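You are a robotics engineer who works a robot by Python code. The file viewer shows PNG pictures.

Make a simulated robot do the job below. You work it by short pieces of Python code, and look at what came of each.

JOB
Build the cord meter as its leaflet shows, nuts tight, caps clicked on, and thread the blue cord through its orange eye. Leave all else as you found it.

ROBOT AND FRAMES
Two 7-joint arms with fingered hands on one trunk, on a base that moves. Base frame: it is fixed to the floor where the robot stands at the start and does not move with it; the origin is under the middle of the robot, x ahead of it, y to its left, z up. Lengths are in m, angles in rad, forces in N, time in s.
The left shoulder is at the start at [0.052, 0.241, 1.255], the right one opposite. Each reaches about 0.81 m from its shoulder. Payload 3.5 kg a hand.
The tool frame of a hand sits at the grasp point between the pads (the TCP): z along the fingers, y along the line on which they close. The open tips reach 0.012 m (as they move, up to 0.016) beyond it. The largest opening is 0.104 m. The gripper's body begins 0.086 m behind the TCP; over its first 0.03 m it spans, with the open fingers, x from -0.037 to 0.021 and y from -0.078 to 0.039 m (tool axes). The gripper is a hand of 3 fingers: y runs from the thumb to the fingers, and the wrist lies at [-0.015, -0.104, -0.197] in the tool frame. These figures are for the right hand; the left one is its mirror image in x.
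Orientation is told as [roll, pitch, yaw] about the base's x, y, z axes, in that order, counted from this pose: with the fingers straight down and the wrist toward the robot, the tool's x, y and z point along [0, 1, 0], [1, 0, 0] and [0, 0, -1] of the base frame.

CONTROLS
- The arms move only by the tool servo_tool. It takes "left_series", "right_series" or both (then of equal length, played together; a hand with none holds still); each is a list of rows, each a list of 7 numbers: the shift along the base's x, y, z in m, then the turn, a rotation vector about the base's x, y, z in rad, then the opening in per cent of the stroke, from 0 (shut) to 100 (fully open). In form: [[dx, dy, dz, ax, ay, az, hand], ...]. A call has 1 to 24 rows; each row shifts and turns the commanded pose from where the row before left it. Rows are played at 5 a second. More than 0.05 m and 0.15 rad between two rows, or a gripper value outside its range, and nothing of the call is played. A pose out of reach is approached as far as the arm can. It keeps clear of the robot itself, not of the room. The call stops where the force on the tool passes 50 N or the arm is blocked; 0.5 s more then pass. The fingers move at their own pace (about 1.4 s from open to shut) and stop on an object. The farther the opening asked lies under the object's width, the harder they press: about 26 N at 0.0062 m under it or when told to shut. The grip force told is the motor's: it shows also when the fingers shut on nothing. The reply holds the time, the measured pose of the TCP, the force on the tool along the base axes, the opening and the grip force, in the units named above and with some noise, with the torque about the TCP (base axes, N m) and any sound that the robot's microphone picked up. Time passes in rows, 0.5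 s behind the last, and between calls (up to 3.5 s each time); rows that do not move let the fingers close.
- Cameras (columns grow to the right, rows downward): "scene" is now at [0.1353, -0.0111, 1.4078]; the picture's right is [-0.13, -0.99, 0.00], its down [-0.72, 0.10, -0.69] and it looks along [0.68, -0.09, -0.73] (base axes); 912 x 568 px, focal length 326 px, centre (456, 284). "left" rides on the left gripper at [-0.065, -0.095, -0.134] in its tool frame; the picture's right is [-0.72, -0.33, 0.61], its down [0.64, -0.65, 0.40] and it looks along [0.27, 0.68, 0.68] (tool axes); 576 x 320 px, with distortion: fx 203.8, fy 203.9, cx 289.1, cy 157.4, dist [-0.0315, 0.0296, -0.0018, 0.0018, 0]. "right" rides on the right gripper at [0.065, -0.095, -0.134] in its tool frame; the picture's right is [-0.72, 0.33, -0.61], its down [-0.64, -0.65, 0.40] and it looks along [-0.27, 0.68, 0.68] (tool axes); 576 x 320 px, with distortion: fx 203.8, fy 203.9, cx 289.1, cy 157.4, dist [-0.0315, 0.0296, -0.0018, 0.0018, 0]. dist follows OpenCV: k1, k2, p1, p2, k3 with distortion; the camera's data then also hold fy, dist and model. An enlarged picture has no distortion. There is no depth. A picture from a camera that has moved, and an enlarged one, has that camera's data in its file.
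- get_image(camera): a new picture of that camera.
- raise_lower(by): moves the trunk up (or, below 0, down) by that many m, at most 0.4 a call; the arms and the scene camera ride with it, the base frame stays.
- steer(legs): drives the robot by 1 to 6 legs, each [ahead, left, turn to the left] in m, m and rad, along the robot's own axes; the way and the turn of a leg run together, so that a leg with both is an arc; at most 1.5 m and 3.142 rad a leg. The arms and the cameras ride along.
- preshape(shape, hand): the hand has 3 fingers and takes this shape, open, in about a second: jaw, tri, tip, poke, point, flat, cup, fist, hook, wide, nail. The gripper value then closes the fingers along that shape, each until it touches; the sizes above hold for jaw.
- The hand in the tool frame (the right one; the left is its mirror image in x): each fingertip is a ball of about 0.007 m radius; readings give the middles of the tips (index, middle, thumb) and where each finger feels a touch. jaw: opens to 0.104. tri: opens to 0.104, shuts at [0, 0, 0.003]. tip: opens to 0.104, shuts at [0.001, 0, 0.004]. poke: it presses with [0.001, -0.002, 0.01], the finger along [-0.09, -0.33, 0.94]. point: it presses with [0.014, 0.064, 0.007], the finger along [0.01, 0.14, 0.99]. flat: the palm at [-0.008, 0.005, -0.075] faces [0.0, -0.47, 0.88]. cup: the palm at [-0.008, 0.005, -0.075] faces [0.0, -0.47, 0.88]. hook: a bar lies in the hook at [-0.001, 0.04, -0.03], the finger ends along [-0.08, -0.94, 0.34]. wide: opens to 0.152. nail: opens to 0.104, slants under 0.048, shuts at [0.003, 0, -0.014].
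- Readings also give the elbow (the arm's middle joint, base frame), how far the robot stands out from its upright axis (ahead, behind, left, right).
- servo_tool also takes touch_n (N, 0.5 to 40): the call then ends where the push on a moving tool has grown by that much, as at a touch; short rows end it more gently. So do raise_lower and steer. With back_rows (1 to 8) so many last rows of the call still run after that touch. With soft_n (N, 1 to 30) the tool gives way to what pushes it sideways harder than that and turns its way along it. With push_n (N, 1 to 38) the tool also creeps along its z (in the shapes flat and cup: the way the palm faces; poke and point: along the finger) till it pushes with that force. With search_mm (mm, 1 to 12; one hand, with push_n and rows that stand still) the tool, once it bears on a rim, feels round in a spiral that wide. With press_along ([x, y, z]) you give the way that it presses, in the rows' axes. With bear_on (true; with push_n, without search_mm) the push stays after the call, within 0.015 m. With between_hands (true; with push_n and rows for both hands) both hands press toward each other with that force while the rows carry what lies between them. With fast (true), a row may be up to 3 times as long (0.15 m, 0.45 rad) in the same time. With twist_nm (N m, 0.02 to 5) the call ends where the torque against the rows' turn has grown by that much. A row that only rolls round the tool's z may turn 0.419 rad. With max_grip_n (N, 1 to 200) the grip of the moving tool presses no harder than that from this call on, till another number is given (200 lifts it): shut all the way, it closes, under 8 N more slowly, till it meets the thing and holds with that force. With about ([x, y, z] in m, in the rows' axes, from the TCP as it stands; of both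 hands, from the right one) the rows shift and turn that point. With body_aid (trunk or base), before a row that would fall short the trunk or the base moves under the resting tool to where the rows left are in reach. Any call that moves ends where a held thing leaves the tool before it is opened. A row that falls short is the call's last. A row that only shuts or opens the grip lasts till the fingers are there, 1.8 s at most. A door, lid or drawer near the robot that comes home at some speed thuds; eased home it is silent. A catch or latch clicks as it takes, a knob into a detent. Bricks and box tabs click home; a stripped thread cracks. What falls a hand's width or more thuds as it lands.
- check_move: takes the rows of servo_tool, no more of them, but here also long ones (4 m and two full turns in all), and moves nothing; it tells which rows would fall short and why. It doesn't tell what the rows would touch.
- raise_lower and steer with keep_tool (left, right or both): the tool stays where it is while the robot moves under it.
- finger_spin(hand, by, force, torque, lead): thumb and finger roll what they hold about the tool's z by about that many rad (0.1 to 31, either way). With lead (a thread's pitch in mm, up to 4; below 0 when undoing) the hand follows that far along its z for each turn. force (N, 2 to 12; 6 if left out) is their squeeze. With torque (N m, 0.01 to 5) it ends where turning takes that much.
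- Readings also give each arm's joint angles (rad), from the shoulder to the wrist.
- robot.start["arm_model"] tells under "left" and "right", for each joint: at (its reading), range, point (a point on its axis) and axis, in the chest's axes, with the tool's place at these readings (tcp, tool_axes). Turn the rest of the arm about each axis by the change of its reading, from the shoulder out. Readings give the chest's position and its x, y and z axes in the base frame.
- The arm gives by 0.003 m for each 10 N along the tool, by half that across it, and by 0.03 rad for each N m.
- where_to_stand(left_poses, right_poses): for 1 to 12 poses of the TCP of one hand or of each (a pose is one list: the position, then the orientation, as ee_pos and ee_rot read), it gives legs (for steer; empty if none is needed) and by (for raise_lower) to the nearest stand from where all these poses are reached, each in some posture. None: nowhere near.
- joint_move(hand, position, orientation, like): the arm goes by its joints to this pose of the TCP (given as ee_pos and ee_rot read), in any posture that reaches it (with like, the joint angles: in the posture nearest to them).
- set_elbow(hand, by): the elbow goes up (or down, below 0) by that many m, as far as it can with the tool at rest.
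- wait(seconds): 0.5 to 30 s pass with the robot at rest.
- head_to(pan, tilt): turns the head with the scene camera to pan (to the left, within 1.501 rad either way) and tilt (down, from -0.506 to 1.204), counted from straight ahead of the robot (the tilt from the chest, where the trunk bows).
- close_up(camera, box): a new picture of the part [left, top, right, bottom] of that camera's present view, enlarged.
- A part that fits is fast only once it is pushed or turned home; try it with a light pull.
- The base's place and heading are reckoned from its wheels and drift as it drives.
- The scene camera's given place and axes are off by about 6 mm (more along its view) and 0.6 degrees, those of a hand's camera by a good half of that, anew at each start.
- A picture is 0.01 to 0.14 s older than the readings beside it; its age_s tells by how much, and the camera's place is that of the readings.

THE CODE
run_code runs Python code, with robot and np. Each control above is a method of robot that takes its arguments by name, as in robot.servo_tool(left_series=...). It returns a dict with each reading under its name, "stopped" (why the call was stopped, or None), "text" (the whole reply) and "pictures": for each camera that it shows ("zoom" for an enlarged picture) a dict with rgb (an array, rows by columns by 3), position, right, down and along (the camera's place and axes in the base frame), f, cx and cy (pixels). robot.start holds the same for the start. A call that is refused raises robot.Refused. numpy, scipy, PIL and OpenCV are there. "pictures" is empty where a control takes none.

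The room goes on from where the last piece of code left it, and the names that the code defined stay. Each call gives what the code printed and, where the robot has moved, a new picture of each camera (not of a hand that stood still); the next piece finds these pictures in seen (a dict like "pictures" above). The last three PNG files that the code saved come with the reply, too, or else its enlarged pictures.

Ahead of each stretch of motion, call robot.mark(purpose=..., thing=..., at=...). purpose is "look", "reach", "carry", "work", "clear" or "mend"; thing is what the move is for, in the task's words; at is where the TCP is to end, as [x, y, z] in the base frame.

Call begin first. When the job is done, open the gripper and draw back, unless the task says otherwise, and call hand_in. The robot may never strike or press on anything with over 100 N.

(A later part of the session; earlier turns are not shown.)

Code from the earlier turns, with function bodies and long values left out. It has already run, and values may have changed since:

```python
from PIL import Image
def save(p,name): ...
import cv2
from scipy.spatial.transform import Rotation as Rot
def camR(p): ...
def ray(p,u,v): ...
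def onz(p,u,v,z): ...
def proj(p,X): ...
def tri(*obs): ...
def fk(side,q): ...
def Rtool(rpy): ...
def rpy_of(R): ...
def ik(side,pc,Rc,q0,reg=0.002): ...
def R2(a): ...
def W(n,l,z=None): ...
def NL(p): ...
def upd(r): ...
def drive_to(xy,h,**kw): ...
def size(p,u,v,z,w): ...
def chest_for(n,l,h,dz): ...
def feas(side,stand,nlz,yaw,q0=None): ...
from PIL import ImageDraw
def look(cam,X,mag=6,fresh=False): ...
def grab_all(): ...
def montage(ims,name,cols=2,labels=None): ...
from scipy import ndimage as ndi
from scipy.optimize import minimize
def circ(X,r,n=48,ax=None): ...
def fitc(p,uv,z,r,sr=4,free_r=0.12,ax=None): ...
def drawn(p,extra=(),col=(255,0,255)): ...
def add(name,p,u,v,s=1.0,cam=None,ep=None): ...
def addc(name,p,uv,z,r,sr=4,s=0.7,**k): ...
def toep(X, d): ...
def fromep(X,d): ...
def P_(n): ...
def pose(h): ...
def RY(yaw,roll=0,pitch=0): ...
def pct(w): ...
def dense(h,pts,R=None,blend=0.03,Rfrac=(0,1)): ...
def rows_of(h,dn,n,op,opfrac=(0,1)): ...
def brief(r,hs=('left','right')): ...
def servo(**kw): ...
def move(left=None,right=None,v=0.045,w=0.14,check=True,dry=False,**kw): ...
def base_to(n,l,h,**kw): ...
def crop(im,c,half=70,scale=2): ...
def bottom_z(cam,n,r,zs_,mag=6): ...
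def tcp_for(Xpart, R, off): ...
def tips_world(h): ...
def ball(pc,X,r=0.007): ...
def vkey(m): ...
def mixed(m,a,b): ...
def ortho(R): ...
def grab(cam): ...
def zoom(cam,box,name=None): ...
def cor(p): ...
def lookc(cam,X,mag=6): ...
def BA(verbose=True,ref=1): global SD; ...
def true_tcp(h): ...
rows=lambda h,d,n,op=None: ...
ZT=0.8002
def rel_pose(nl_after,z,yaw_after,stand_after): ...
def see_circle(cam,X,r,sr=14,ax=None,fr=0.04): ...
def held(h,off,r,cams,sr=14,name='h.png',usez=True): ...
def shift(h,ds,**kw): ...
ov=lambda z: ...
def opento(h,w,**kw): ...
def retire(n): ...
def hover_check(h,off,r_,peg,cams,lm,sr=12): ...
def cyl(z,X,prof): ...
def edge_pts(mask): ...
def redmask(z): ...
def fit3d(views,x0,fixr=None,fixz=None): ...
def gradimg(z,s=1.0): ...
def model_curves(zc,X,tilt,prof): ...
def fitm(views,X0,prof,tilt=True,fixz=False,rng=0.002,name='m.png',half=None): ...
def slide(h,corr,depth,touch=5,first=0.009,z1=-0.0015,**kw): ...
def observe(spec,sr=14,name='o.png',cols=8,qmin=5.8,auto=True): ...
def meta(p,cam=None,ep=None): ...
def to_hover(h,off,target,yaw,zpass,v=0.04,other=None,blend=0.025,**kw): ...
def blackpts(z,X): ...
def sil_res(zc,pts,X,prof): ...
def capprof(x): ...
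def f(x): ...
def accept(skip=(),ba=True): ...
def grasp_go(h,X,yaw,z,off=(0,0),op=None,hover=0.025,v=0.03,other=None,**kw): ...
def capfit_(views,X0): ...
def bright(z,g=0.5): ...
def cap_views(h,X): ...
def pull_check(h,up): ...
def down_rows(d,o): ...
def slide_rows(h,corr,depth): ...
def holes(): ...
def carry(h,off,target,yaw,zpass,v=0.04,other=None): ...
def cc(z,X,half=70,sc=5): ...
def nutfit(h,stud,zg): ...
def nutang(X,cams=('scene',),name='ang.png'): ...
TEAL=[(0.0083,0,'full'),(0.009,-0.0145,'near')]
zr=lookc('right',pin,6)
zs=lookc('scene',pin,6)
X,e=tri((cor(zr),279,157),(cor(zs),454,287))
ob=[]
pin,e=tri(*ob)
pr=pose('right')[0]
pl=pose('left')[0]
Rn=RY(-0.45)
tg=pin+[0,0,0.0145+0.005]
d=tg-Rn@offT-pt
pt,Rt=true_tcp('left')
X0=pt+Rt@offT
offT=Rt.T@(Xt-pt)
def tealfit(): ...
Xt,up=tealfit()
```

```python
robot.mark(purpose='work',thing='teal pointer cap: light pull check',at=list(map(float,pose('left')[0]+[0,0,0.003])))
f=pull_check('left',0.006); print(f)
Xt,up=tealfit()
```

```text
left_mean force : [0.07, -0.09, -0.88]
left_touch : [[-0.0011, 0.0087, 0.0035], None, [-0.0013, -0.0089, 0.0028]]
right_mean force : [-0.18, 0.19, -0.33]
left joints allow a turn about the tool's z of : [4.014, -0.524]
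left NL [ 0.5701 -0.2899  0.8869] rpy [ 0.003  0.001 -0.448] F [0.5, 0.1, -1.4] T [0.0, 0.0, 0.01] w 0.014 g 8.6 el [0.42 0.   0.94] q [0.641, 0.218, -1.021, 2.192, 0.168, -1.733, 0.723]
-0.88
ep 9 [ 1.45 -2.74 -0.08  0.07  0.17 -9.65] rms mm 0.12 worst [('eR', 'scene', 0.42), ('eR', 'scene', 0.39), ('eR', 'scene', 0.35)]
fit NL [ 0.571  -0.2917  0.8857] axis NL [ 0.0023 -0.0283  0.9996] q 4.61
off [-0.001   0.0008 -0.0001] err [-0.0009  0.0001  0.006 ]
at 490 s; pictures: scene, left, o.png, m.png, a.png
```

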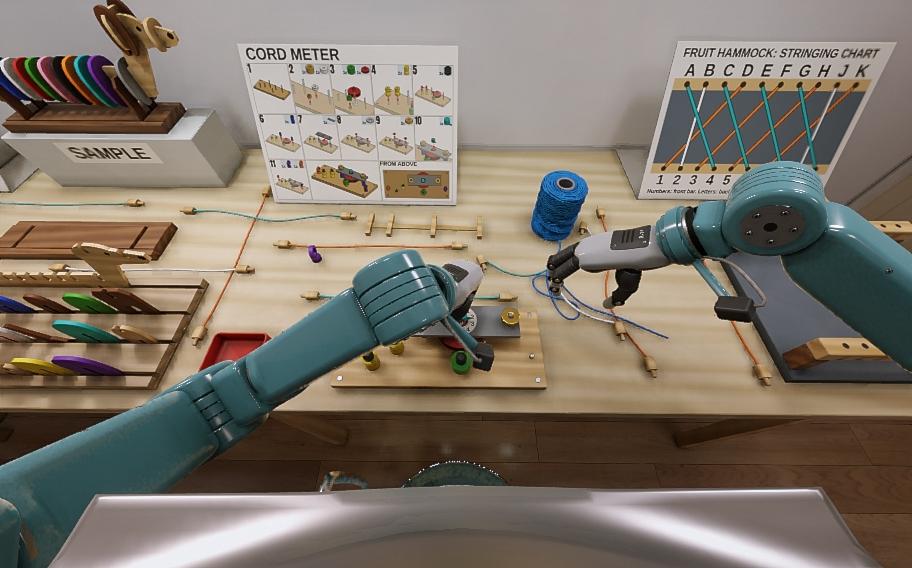

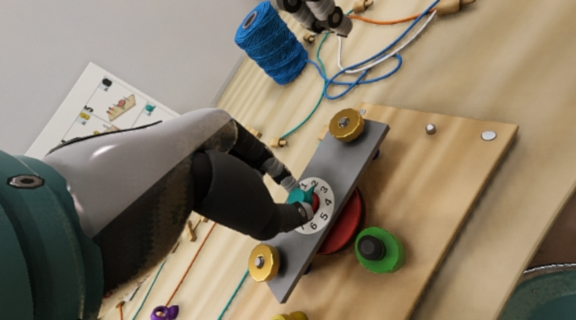

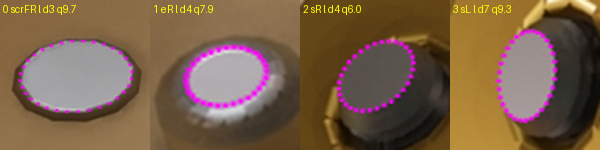

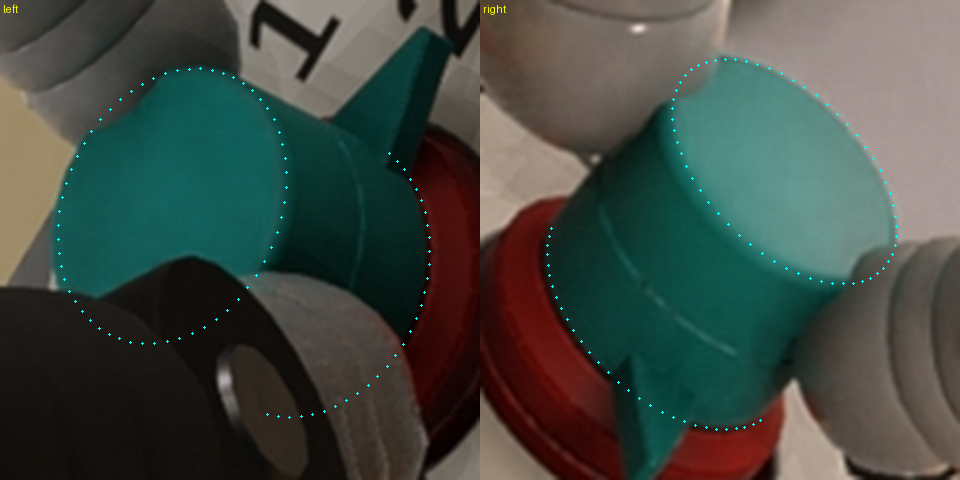

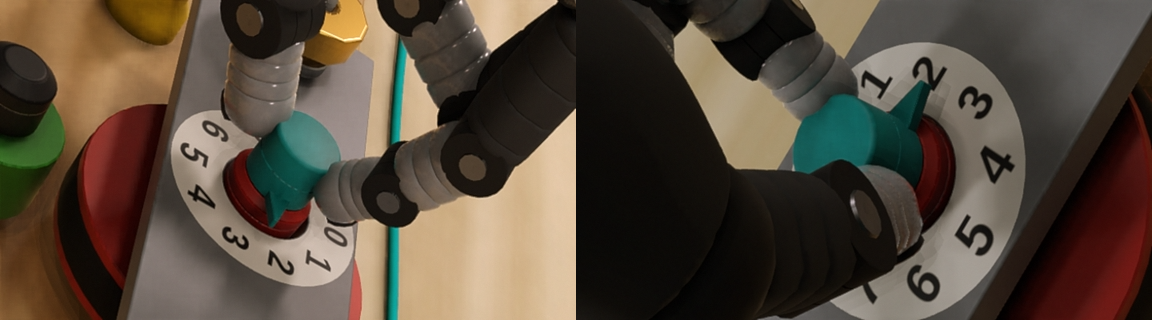

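```python
pe=W(0.725,0.0,0.82); oe=W(0.83,-1.0,0.82)
grab_all()
zs=lookc('scene',pe,6); zl=lookc('left',pe,6); zr=lookc('right',pe,6); zo=lookc('scene',oe,6)
print(zl is None, zr is None)
ims=[crop(Image.fromarray(z['rgb']),proj(cor(z),X),80,4) for z,X in((zs,pe),(zl,pe),(zr,pe),(zo,oe)) if z is not None]
montage(ims,'a.png',2)
```

```text
True False
at 490 s; pictures: a.png
```

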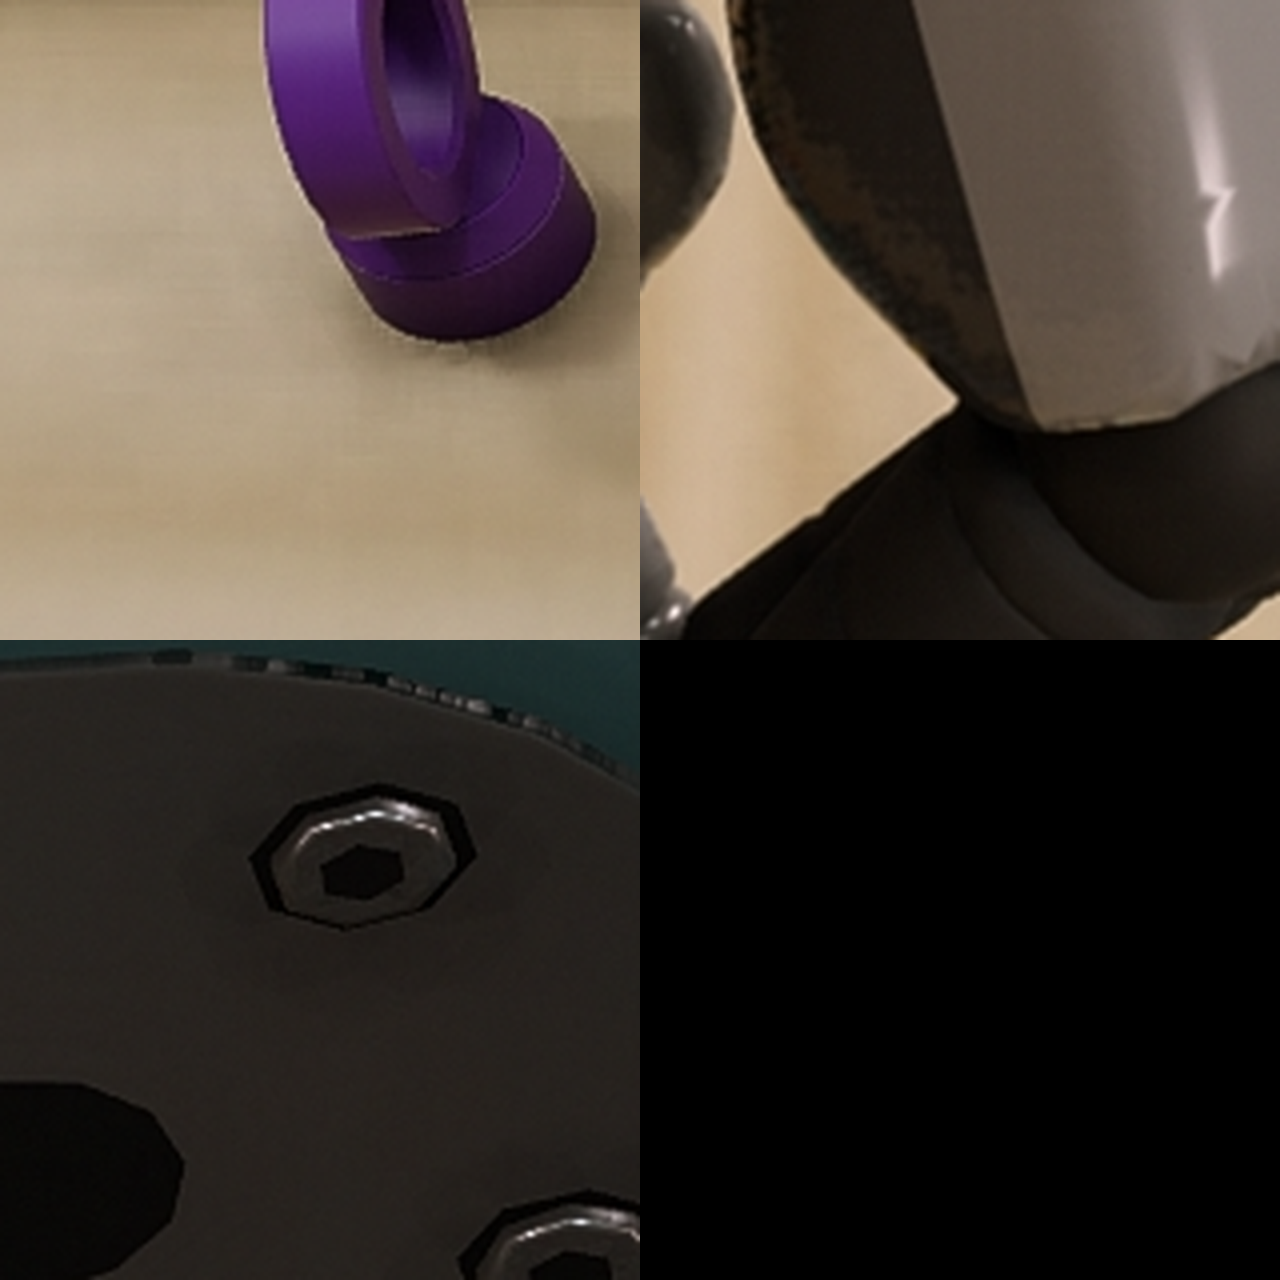

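```python
pe=W(0.742,-0.005,0.82)
zs=lookc('scene',pe,6); zl=zoom('left',[117,266.7,213,320])
crop(Image.fromarray(zs['rgb']),(456,284),90,5).save('a.png'); Image.fromarray(zl['rgb']).resize((1152,640),Image.LANCZOS).save('b.png')
```

```text
at 490 s; pictures: a.png, b.png
```

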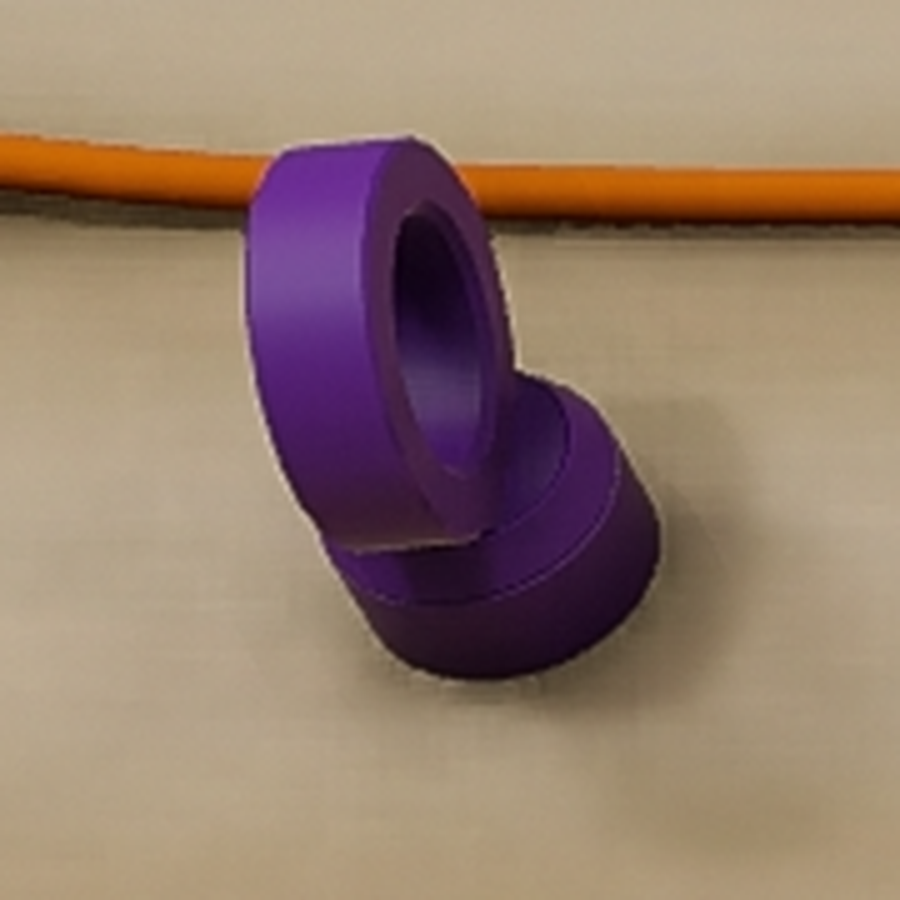

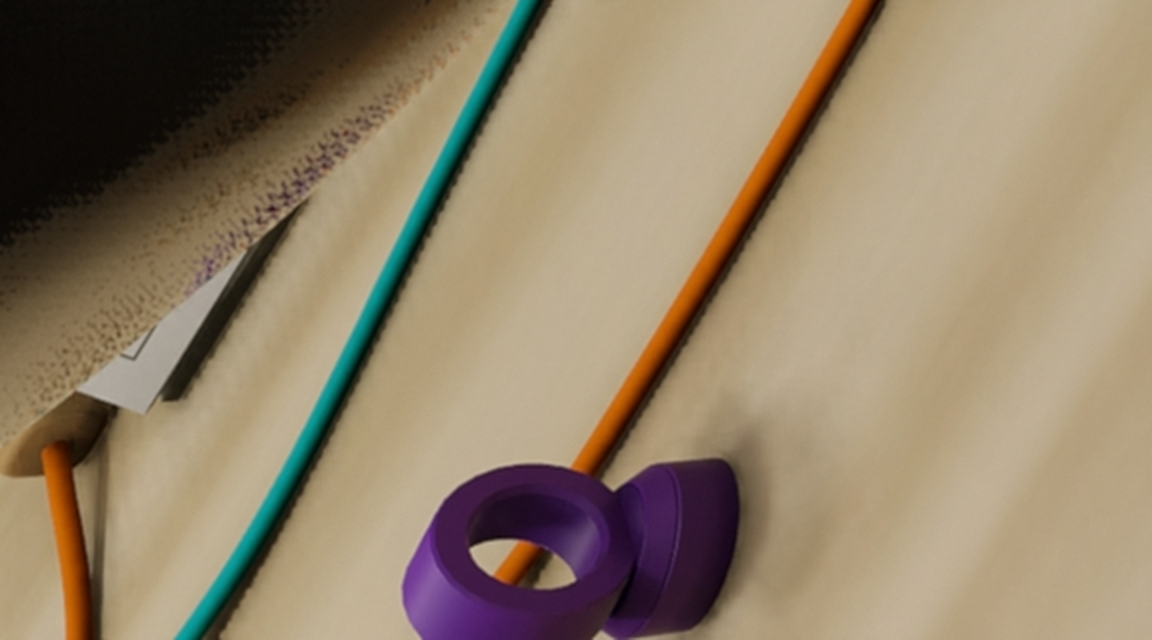

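```python
from scipy.optimize import least_squares
from scipy.spatial import cKDTree
def eye_curves(B,psi,g,Rm=np.eye(3),n=240):
    rb,h1,r2,h2,Ro,Ri,t,hc=g; a=np.linspace(0,2*np.pi,n); ca,sa=np.cos(a),np.sin(a)
    e1=W(np.cos(psi),np.sin(psi),0); e2=W(-np.sin(psi),np.cos(psi),0); ez=np.array([0,0,1.])
    hz=lambda r,h:np.outer(ca*r,e1)+np.outer(sa*r,e2)+ez*h
    rg=lambda r,s:np.outer(ca*r,e1)+np.outer(sa*r+hc,ez)+e2*s
    C=dict(b0=hz(rb,0),b1=hz(rb,h1),b2=hz(r2,h2),oR=rg(Ro,-t/2),oL=rg(Ro,t/2),iR=rg(Ri,-t/2),iL=rg(Ri,t/2))
    return {k:B+v@Rm.T for k,v in C.items()}
S=dict(oR=[(410,138),(465,190),(500,270),(515,370),(480,538),(445,535),(400,460),(370,350),(362,260),(378,175)],oL=[(285,150),(255,195),(245,270),(258,380),(295,485),(345,548)],iR=[(415,212),(465,270),(483,370),(470,460),(397,340),(395,260)],b0=[(385,645),(430,670),(490,679),(560,660),(630,605),(660,540)],b1=[(355,590),(420,603),(500,592),(570,550),(615,490),(620,450)],b2=[(520,372),(560,400),(570,440),(545,495),(495,535)])
L=dict(oR=[(540,465),(600,480),(635,520),(620,575),(570,610),(500,612),(450,580),(435,535),(470,485)],iR=[(540,495),(590,510),(585,578),(530,590),(480,570),(468,535),(490,503)],oL=[(405,580),(415,620)],b0=[(725,462),(738,500),(730,570),(700,622)],b1=[(665,463),(680,510),(665,585),(635,633)],b2=[(630,483),(645,520),(635,570),(610,612)])
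VS=[(cor(zs),{k:np.array(v)/5+[366,194]-0.4 for k,v in S.items()}),(cor(zl),{k:np.array(v)/2-0.25 for k,v in L.items()})]
def res(x):
    C=eye_curves(W(x[0],x[1],ZT),x[2],x[3:11]); out=[]
    for i,(zc,A) in enumerate(VS):
        for k,P in A.items():
            Q=proj(zc,C[k])+(x[11:13]*1e3 if i else 0); out+=list(cKDTree(Q).query(P)[0])
    return np.r_[out,x[11:13]*1e3*0.3]
o=least_squares(res,[0.745,-0.005,0,0.011,0.008,0.008,0.013,0.014,0.009,0.008,0.026,0,0],x_scale=[1e-3]*2+[.05]+[1e-3]*10,diff_step=None,loss='soft_l1')
print(np.round(o.x,4),np.sqrt(np.mean(o.fun**2)))
EG=o.x[3:11].copy(); peB=W(o.x[0],o.x[1],ZT); pepsi=o.x[2]
```

```text
[ 0.7477 -0.0009  0.1006  0.0098  0.0083  0.008   0.0123  0.0132  0.0087  0.0072  0.0241 -0.0032  0.0019] 0.9650980685314908
at 490 s; pictures: none, as the robot has not moved
```

```python
robot.mark(purpose='clear',thing='teal pointer cap',at=list(map(float,pin+[0,0,0.04])))
r=servo(left_series=rows('left',[0,0,-0.004],2)+[[0,0,0,0,0,0,pct(0.033)]]); brief(r,['left'])
pl=pose('left')[0]; pr=pose('right')[0]
robot.mark(purpose='reach',thing='purple eye',at=list(map(float,peB+[0,0,0.0135])))
r=move(left=dict(pts=[pl+[0,0,0.04],peB+W(-0.03,-0.04,0.11),peB+[0,0,0.052]],R=RY(-1.25),Rfrac=(0.1,0.9),blend=0.035),right=dict(pts=[W(0.62,-0.70,0.96)],R=RY(0.3)))
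grab_all()
zl=lookc('left',peB+[0,0,0.018],4); zs=lookc('scene',peB+[0,0,0.018],6)
montage([zl,zs,lookc('scene',pin,6)],'a.png',2)
```

```text
left joints allow a turn about the tool's z of : [4.014, -0.524]
left NL [ 0.5717 -0.2906  0.8817] rpy [ 0.003  0.003 -0.448] F [0.4, -0.7, -0.8] T [0.02, -0.03, 0.0] w 0.0334 g 0.0 el [0.42 0.   0.94] q [0.635, 0.222, -1.026, 2.187, 0.162, -1.721, 0.724]
left joints allow a turn about the tool's z of : [0.698, -3.665]
right joints allow a turn about the tool's z of : [0.0, -3.142]
left NL [ 0.7472 -0.0022  0.8524] rpy [-0.008 -0.003 -1.245] F [0.4, 0.7, 0.6] T [0.02, 0.03, 0.03] w 0.034 g 0.1 el [0.45 0.13 1.04] q [0.915, 0.67, -0.597, 1.189, 1.442, -1.361, -1.089]
right NL [ 0.6218 -0.701   0.9596] rpy [ 0.006 -0.005  0.303] F [0.3, -0.5, -0.4] T [0.02, 0.03, -0.01] w 0.0599 g 0.0 el [ 0.27 -0.81  1.25] q [0.271, 1.785, -0.44, 2.033, 1.552, -0.562, 0.14]
at 494 s; pictures: scene, right, left, a.png
```

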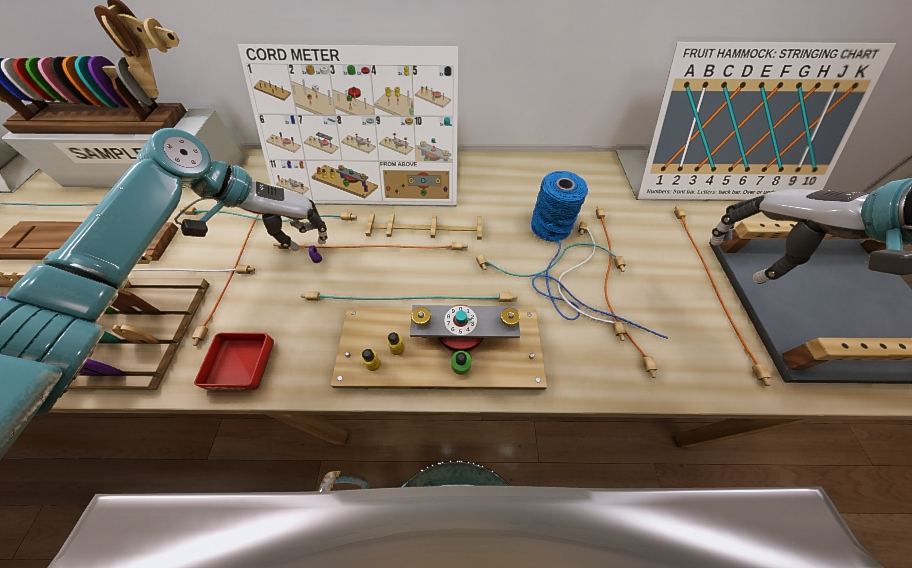

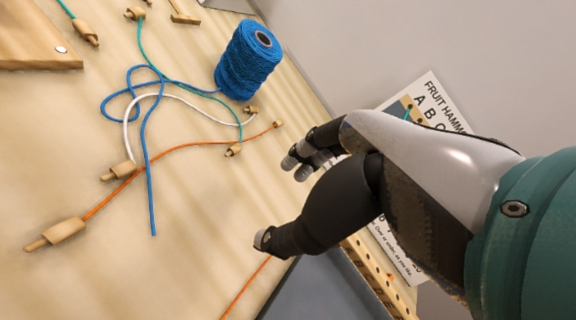

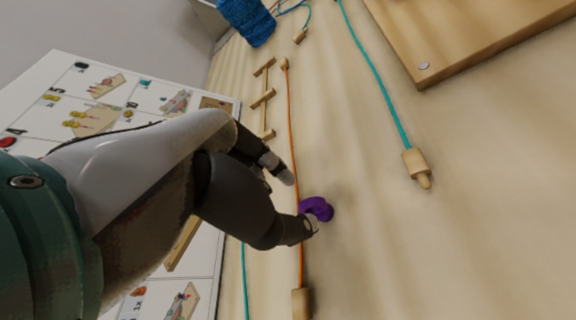

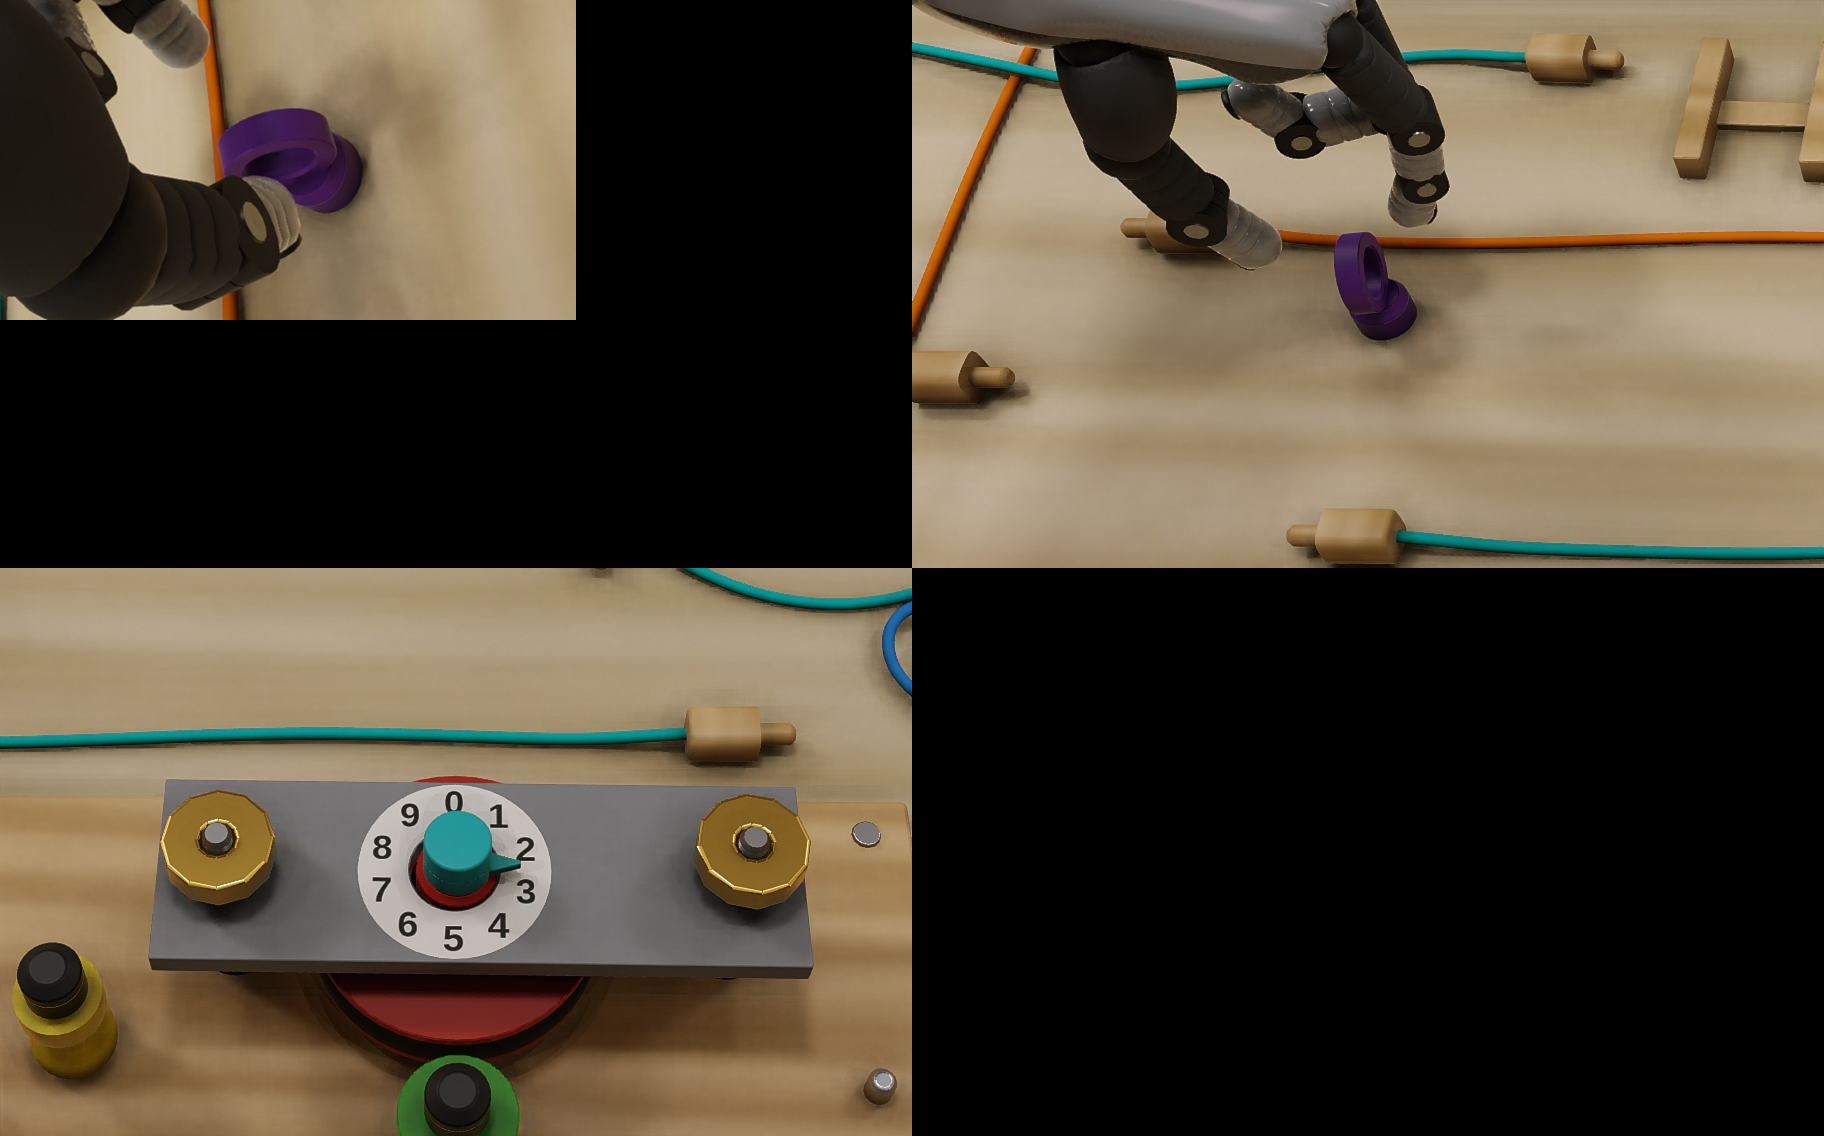

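```python
def eye_classes(z,col):
    im=ndi.gaussian_filter(np.asarray(z['rgb']).astype(float),(0.6,0.6,0)); R_,G_,B_=im[...,0],im[...,1],im[...,2]
    if col=='purple': m=(B_>G_*1.25+3)&(R_>G_*1.15)
    else: m=(R_>G_*1.85+2)&(G_>B_*1.2)&(R_>40)
    mx=im.max(2); sat=(mx-im.min(2))/(mx+1)
    occ=(~m)&((sat<0.24)|(mx<55))
    return m,occ
def eye_sil(zc,B,psi,Rm,shape,org,k=1):
    C=eye_curves(B,psi,EG,Rm,n=29); P={q:((proj(zc,v)-org)*k*16).astype(np.int32) for q,v in C.items()}
    im=np.zeros(shape,np.uint8)
    cv2.fillConvexPoly(im,cv2.convexHull(np.vstack([P['b0'],P['b1'],P['b2']])),255,cv2.LINE_AA,4)
    for i in range(28):
        cv2.fillConvexPoly(im,cv2.convexHull(np.vstack([P[q][i:i+2] for q in('oR','oL','iR','iL')])),255,cv2.LINE_AA,4)
    return im/255.
def fiteye(views,B0,psi0,col,free=(1,1,1,1,1,1),name='e.png',rng=0.003):
    D=[]
    for z in views:
        zc=cor(z); m,occ=eye_classes(z,col); allp=np.vstack([proj(zc,v) for v in eye_curves(B0,psi0,EG,n=20).values()])
        pad=0.3*(allp.max(0)-allp.min(0)).max(); lo=np.maximum(allp.min(0)-pad,0).astype(int); hi=np.minimum(allp.max(0)+pad,[m.shape[1],m.shape[0]]).astype(int)
        mm=m[lo[1]:hi[1],lo[0]:hi[0]]; oc=ndi.binary_opening(occ[lo[1]:hi[1],lo[0]:hi[0]],iterations=2)
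        lab,nl=ndi.label(ndi.binary_opening(mm,iterations=2))
        D.append((zc,mm.astype(float),(~mm&~oc).astype(float),lo,max(mm.sum(),200)))
    fr=np.array(free,float)
    def unpack(x):
        x=x*fr; return B0+W(x[0],x[1],x[2])*1e-3,psi0+x[3]*0.05,Rot.from_rotvec(W(x[4],x[5],0)*0.03).as_matrix()
    def sc(x):
        B,psi,Rm=unpack(x); t=0
        for zc,mm,bg,lo,N in D:
            s=eye_sil(zc,B,psi,Rm,mm.shape,lo); t+=((mm*(1-s)).sum()+(bg*s).sum())/N
        return t/len(D)+1e-5*np.sum(x**2)
    g=np.arange(-rng,rng+1e-9,0.0015)*1e3
    x=np.array(min(((sc(np.array([i,j,0,0,0,0])),(i,j,0,0,0,0)) for i in g for j in g))[1],float)
    for st_ in(1.2,0.5):
        o=minimize(sc,x,method='Nelder-Mead',options=dict(initial_simplex=np.vstack([x,x+st_*np.eye(6)]),xatol=.02,fatol=1e-5,maxfev=500)); x=o.x
    B,psi,Rm=unpack(x); tiles=[]
    for z,(zc,mm,bg,lo,N) in zip(views,D):
        im=np.asarray(z['rgb']).astype(np.uint8)[lo[1]:lo[1]+mm.shape[0],lo[0]:lo[0]+mm.shape[1]]; k=480/max(mm.shape)
        I=Image.fromarray(im).resize((int(mm.shape[1]*k),int(mm.shape[0]*k)),Image.LANCZOS); dr=ImageDraw.Draw(I)
        for v in eye_curves(B,psi,EG,Rm,n=40).values():
            for u,w_ in (proj(zc,v)-lo+0.5)*k: dr.ellipse((u-1,w_-1,u+1,w_+1),fill=(0,255,255))
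        tiles.append(I)
    montage(tiles,name,3,[z['cam'] for z in views])
    print('eye base NL',NL(B),'psi',round(psi,3),'axis',NL(Rm[:,2]),'miss',round(o.fun,3)); return B,psi,Rm
observe({'left':['scrBL'],'scene':['scrFL','scrFR','eL','eR','scrBR','scrBL','sL','sR']})
zl=lookc('left',peB+[0,0,0.018],4); zs=lookc('scene',peB+[0,0,0.018],6)
B,psi,Rm=fiteye([zs],peB,pepsi,'purple',free=(1,1,0,1,0,0),name='e1.png')
B2,psi2,Rm=fiteye([zl],B,psi,'purple',free=(1,1,0,1,0,0))
print(NL(true_tcp('left')[0]))
```

```text
ep 9 [ 1.46 -2.74 -0.09  0.07  0.18 -9.63] rms mm 0.13 worst [('eR', 'scene', 0.41), ('eR', 'scene', 0.4), ('eR', 'scene', 0.38)]
eye base NL [ 0.7478 -0.0006  0.8002] psi 0.123 axis [0. 0. 1.] miss 0.057
eye base NL [ 0.7472 -0.0019  0.8002] psi 0.068 axis [0. 0. 1.] miss 0.05
[ 0.7469 -0.0015  0.8524]
at 494 s; pictures: o.png, e1.png, e.png
```

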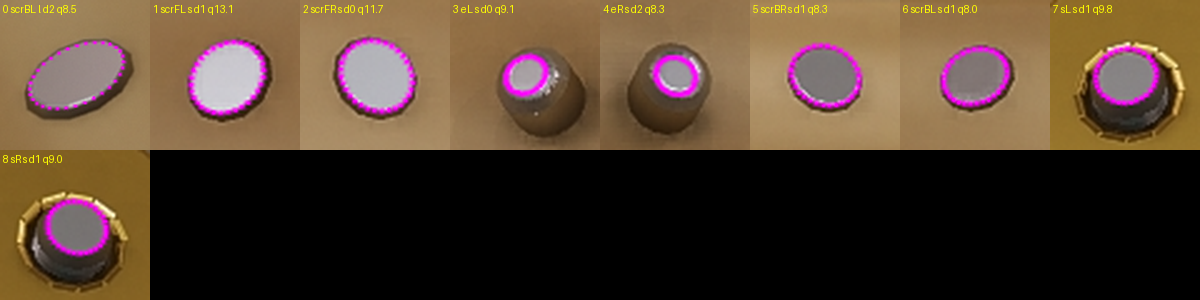

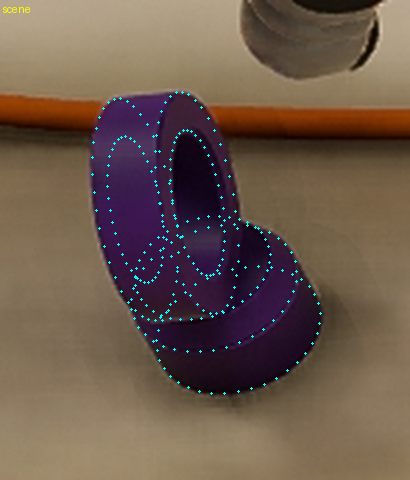

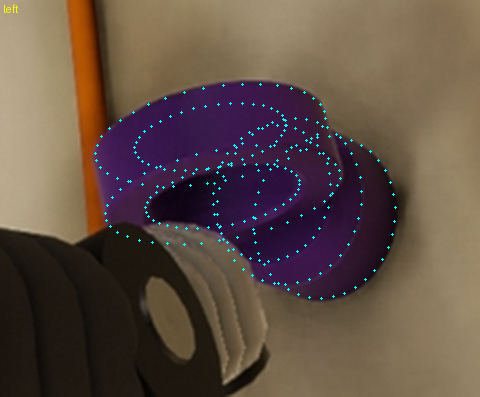

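```python
r=grasp_go('left',B2,-1.25,0.8135,off=(-0.0005,-0.0005),hover=0.025,v=0.012)
r=servo(left_series=[[0,0,0,0,0,0,0]],max_grip_n=9); brief(r,['left'])
grab('left');grab('scene')
B,psi,Rm=fiteye([lookc('left',peB+[0,0,0.018],3.5),lookc('scene',peB+[0,0,0.018],6)],B2,psi2,'purple',free=(1,1,0,1,1,1))
pt,Rt=true_tcp('left'); offE=Rt.T@(B-pt); print(offE)
```

```text
left joints allow a turn about the tool's z of : [0.524, -3.491]
left NL [ 0.7491 -0.0013  0.8146] rpy [ 0.005  0.005 -1.253] F [-0.3, 0.6, -0.3] T [-0.03, 0.02, -0.01] w 0.034 g 0.1 el [0.45 0.12 1.03] q [0.881, 0.627, -0.607, 1.098, 1.421, -1.302, -1.182]
left_mean force : [0.13, -0.07, 0.51]
left_touch : [[-0.0013, 0.0068, 0.0057], None, [-0.0005, -0.012, 0.0045]]
right_mean force : [0.1, -0.15, 0.05]
left joints allow a turn about the tool's z of : [0.524, -3.491]
left NL [ 0.7492 -0.0012  0.8149] rpy [ 0.005  0.005 -1.253] F [0.5, -0.1, 1.2] T [0.0, -0.01, -0.01] w 0.0168 g 8.7 el [0.45 0.12 1.03] q [0.881, 0.627, -0.607, 1.1, 1.421, -1.302, -1.182]
eye base NL [0.7475 0.0006 0.8002] psi 0.132 axis [-0.0423  0.0337  0.9985] miss 0.104
[-0.0001 -0.0023  0.0132]
at 497 s; pictures: scene, left, e.png
```

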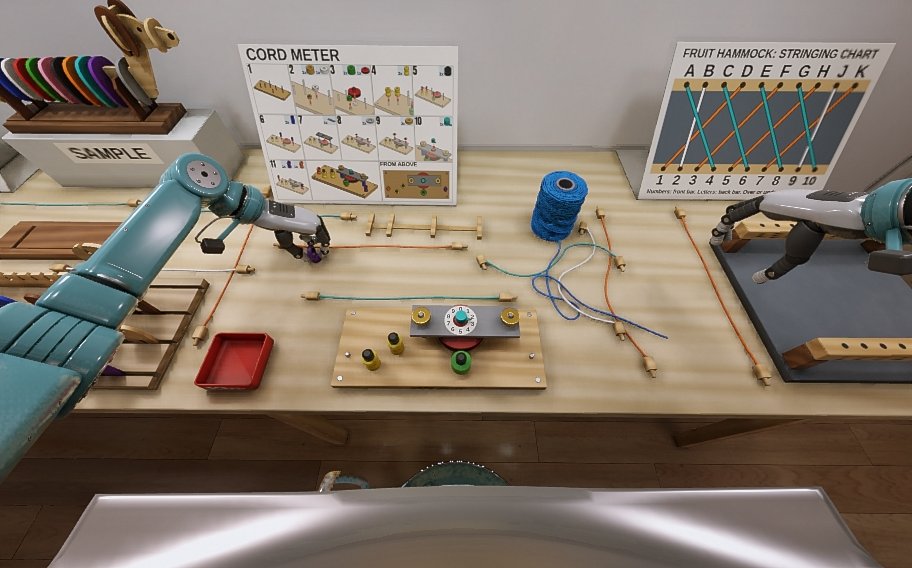

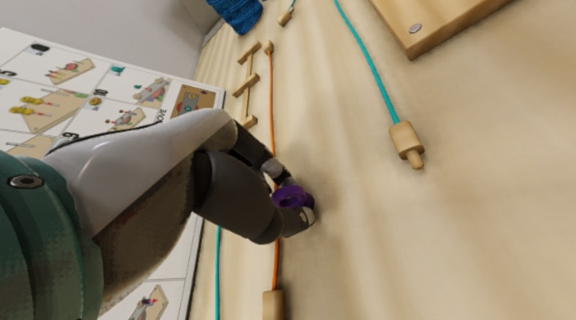

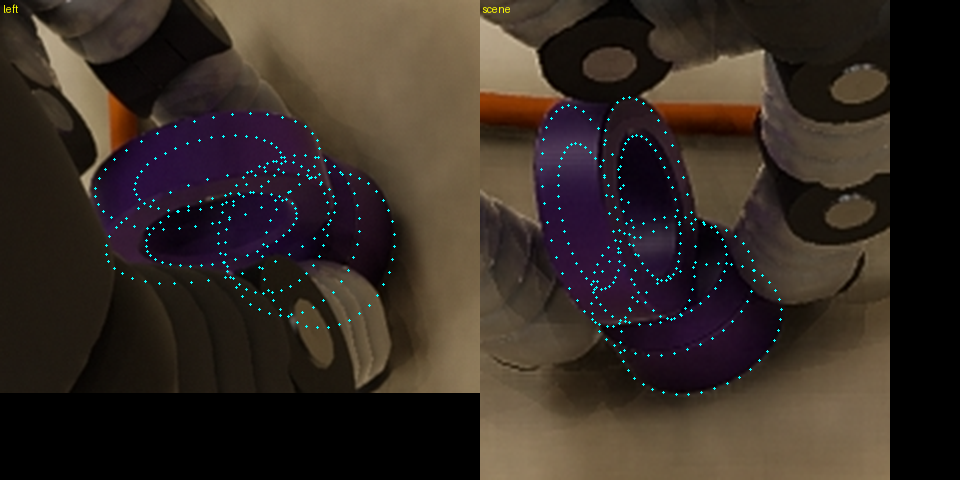

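```python
offE=np.array([-0.0005,-0.002,0.0138])
pl=pose('left')[0]; Rn=RY(-1.36); tg=P_('eR')+[0,0,0.006]; d=tg-Rn@offE-pt; e=pl+d
robot.mark(purpose='carry',thing='purple eye onto the right peg',at=list(map(float,e)))
top=e.copy(); top[2]=0.922
r=move(left=dict(pts=[pl+[0,0,0.03],pl+W(-0.05,-0.09,0.105),top+W(-0.003,0,0),e],R=Rn,Rfrac=(0.2,0.7),blend=0.025),v=0.04)
observe({'left':['scrFR','scrBR','sR','sL'],'scene':['scrFL','scrFR','eL','scrBR','scrBL','sL']})
pt,Rt=true_tcp('left'); B0=pt+Rt@offE
B,psi,Rm=fiteye([lookc('left',B0+[0,0,0.018],3.5),lookc('scene',B0+[0,0,0.018],6)],B0,0.0,'purple')
print('off',Rt.T@(B-pt),'err',NL(P_('eR')-B))
montage([lookc('left',B0,3.5),lookc('scene',B0,6)],'a.png',2)
```

```text
left_touch : [[-0.0007, 0.0067, 0.0062], None, [-0.0002, -0.0105, 0.0055]]
left joints allow a turn about the tool's z of : [1.745, -1.047]
left NL [ 0.5251 -0.4093  0.8462] rpy [ 0.002 -0.004 -1.36 ] F [1.0, -0.4, 0.7] T [-0.02, -0.01, -0.01] w 0.0145 g 5.5 el [ 0.45 -0.05  0.96] q [0.773, 0.075, -1.178, 1.822, 0.658, -1.295, 0.012]
ep 9 [ 1.46 -2.73 -0.09  0.07  0.18 -9.63] rms mm 0.13 worst [('eR', 'scene', 0.41), ('eR', 'scene', 0.4), ('eR', 'scene', 0.38)]
eye base NL [ 0.5254 -0.4076  0.8306] psi 0.054 axis [ 0.002  -0.0279  0.9996] miss 0.155
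off [ 0.     -0.0018  0.0148] err [-0.      0.0002 -0.0055]
at 501 s; pictures: scene, left, o.png, e.png, a.png
```

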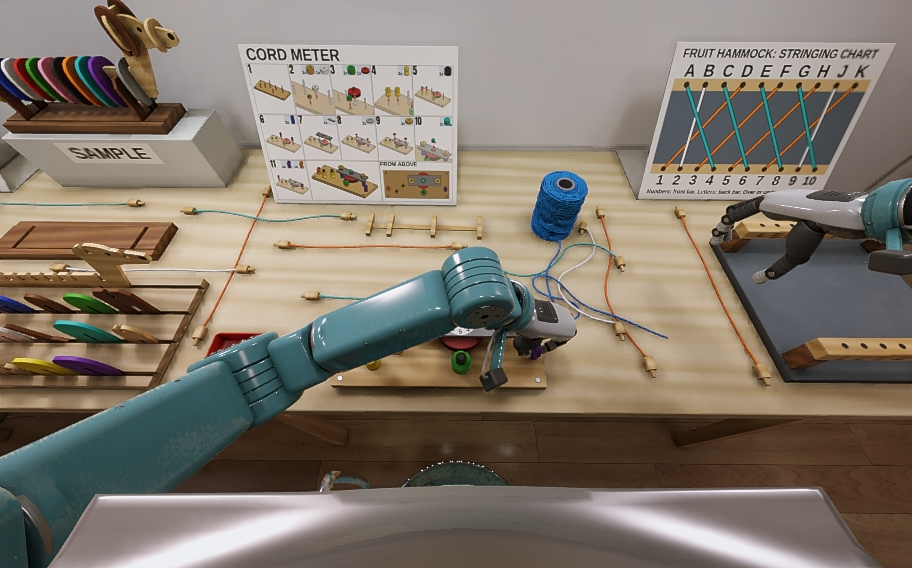

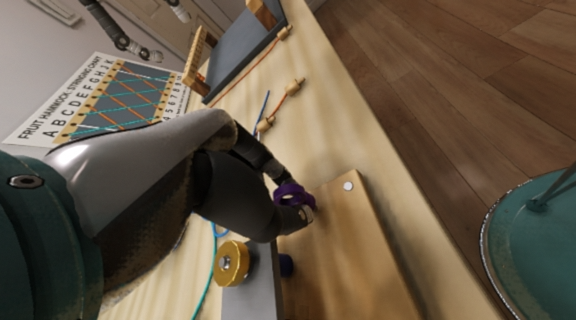

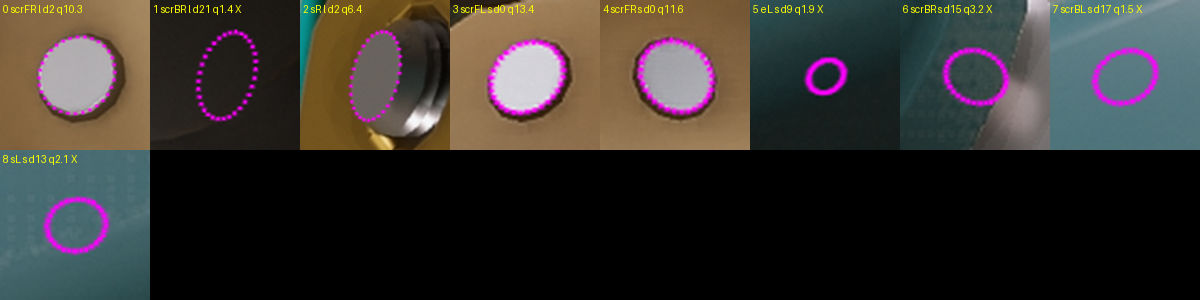

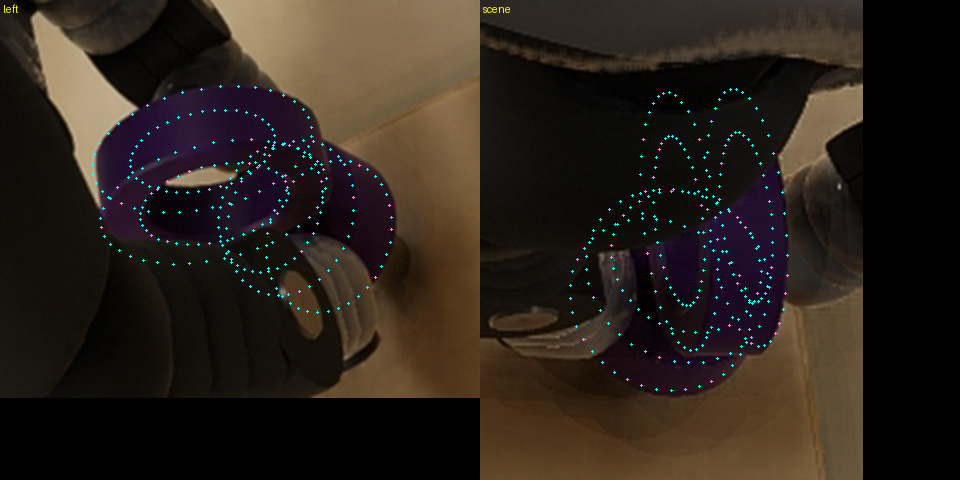

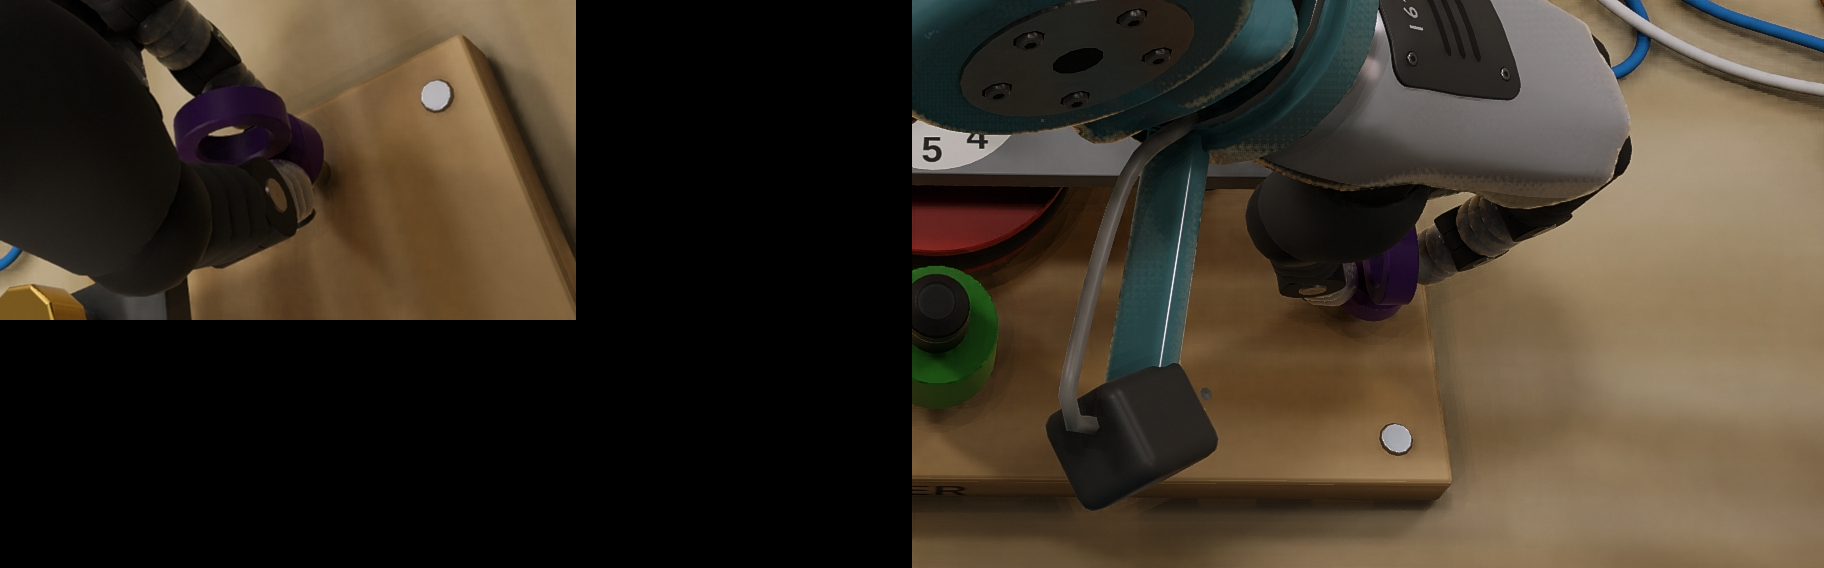

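```python
offE=Rt.T@(B-pt)
r=slide('left',W(0.0,0.0002),0.0185,touch=7)
observe({'left':['scrFR','sR']}); grab('scene')
pt,Rt=true_tcp('left'); B0=pt+Rt@offE
B,psi,Rm=fiteye([lookc('left',B0+[0,0,0.018],3.5),lookc('scene',B0+[0,0,0.018],6)],B0,0.0,'purple')
print('off',Rt.T@(B-pt),'err',NL(P_('eR')-B))
```

```text
STOPPED: stopped in row 6 (left hand): the force on the tool changed by as much as was asked; the commanded pose now lies on the row's line, as far along as the tool got
left_touch : [[0.0007, 0.0067, 0.0053], None, [0.0002, -0.011, 0.0055]]
left joints allow a turn about the tool's z of : [1.745, -1.047]
heard : snap
stopped in row 6 (left hand) : the force on the tool changed by as much as was asked; the commanded pose now lies on the row's line, as far along as the tool got
left NL [ 0.5271 -0.4093  0.8324] rpy [ 0.002 -0.004 -1.36 ] F [-0.3, 0.3, 3.5] T [0.0, 0.0, -0.04] w 0.0142 g 5.2 el [ 0.44 -0.04  0.96] q [0.756, 0.082, -1.19, 1.794, 0.646, -1.257, -0.007]
went down 0.0138 of 0.0185
ep 9 [ 1.46 -2.7  -0.08  0.06  0.18 -9.62] rms mm 0.13 worst [('eR', 'scene', 0.41), ('eR', 'scene', 0.4), ('eR', 'scene', 0.38)]
eye base NL [ 0.5259 -0.4086  0.8168] psi 0.045 axis [0.0207 0.0366 0.9991] miss 0.163
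off [-0.0005 -0.0007  0.0147] err [-0.0006  0.0012  0.0083]
at 503 s; pictures: scene, left, o.png, e.png
```

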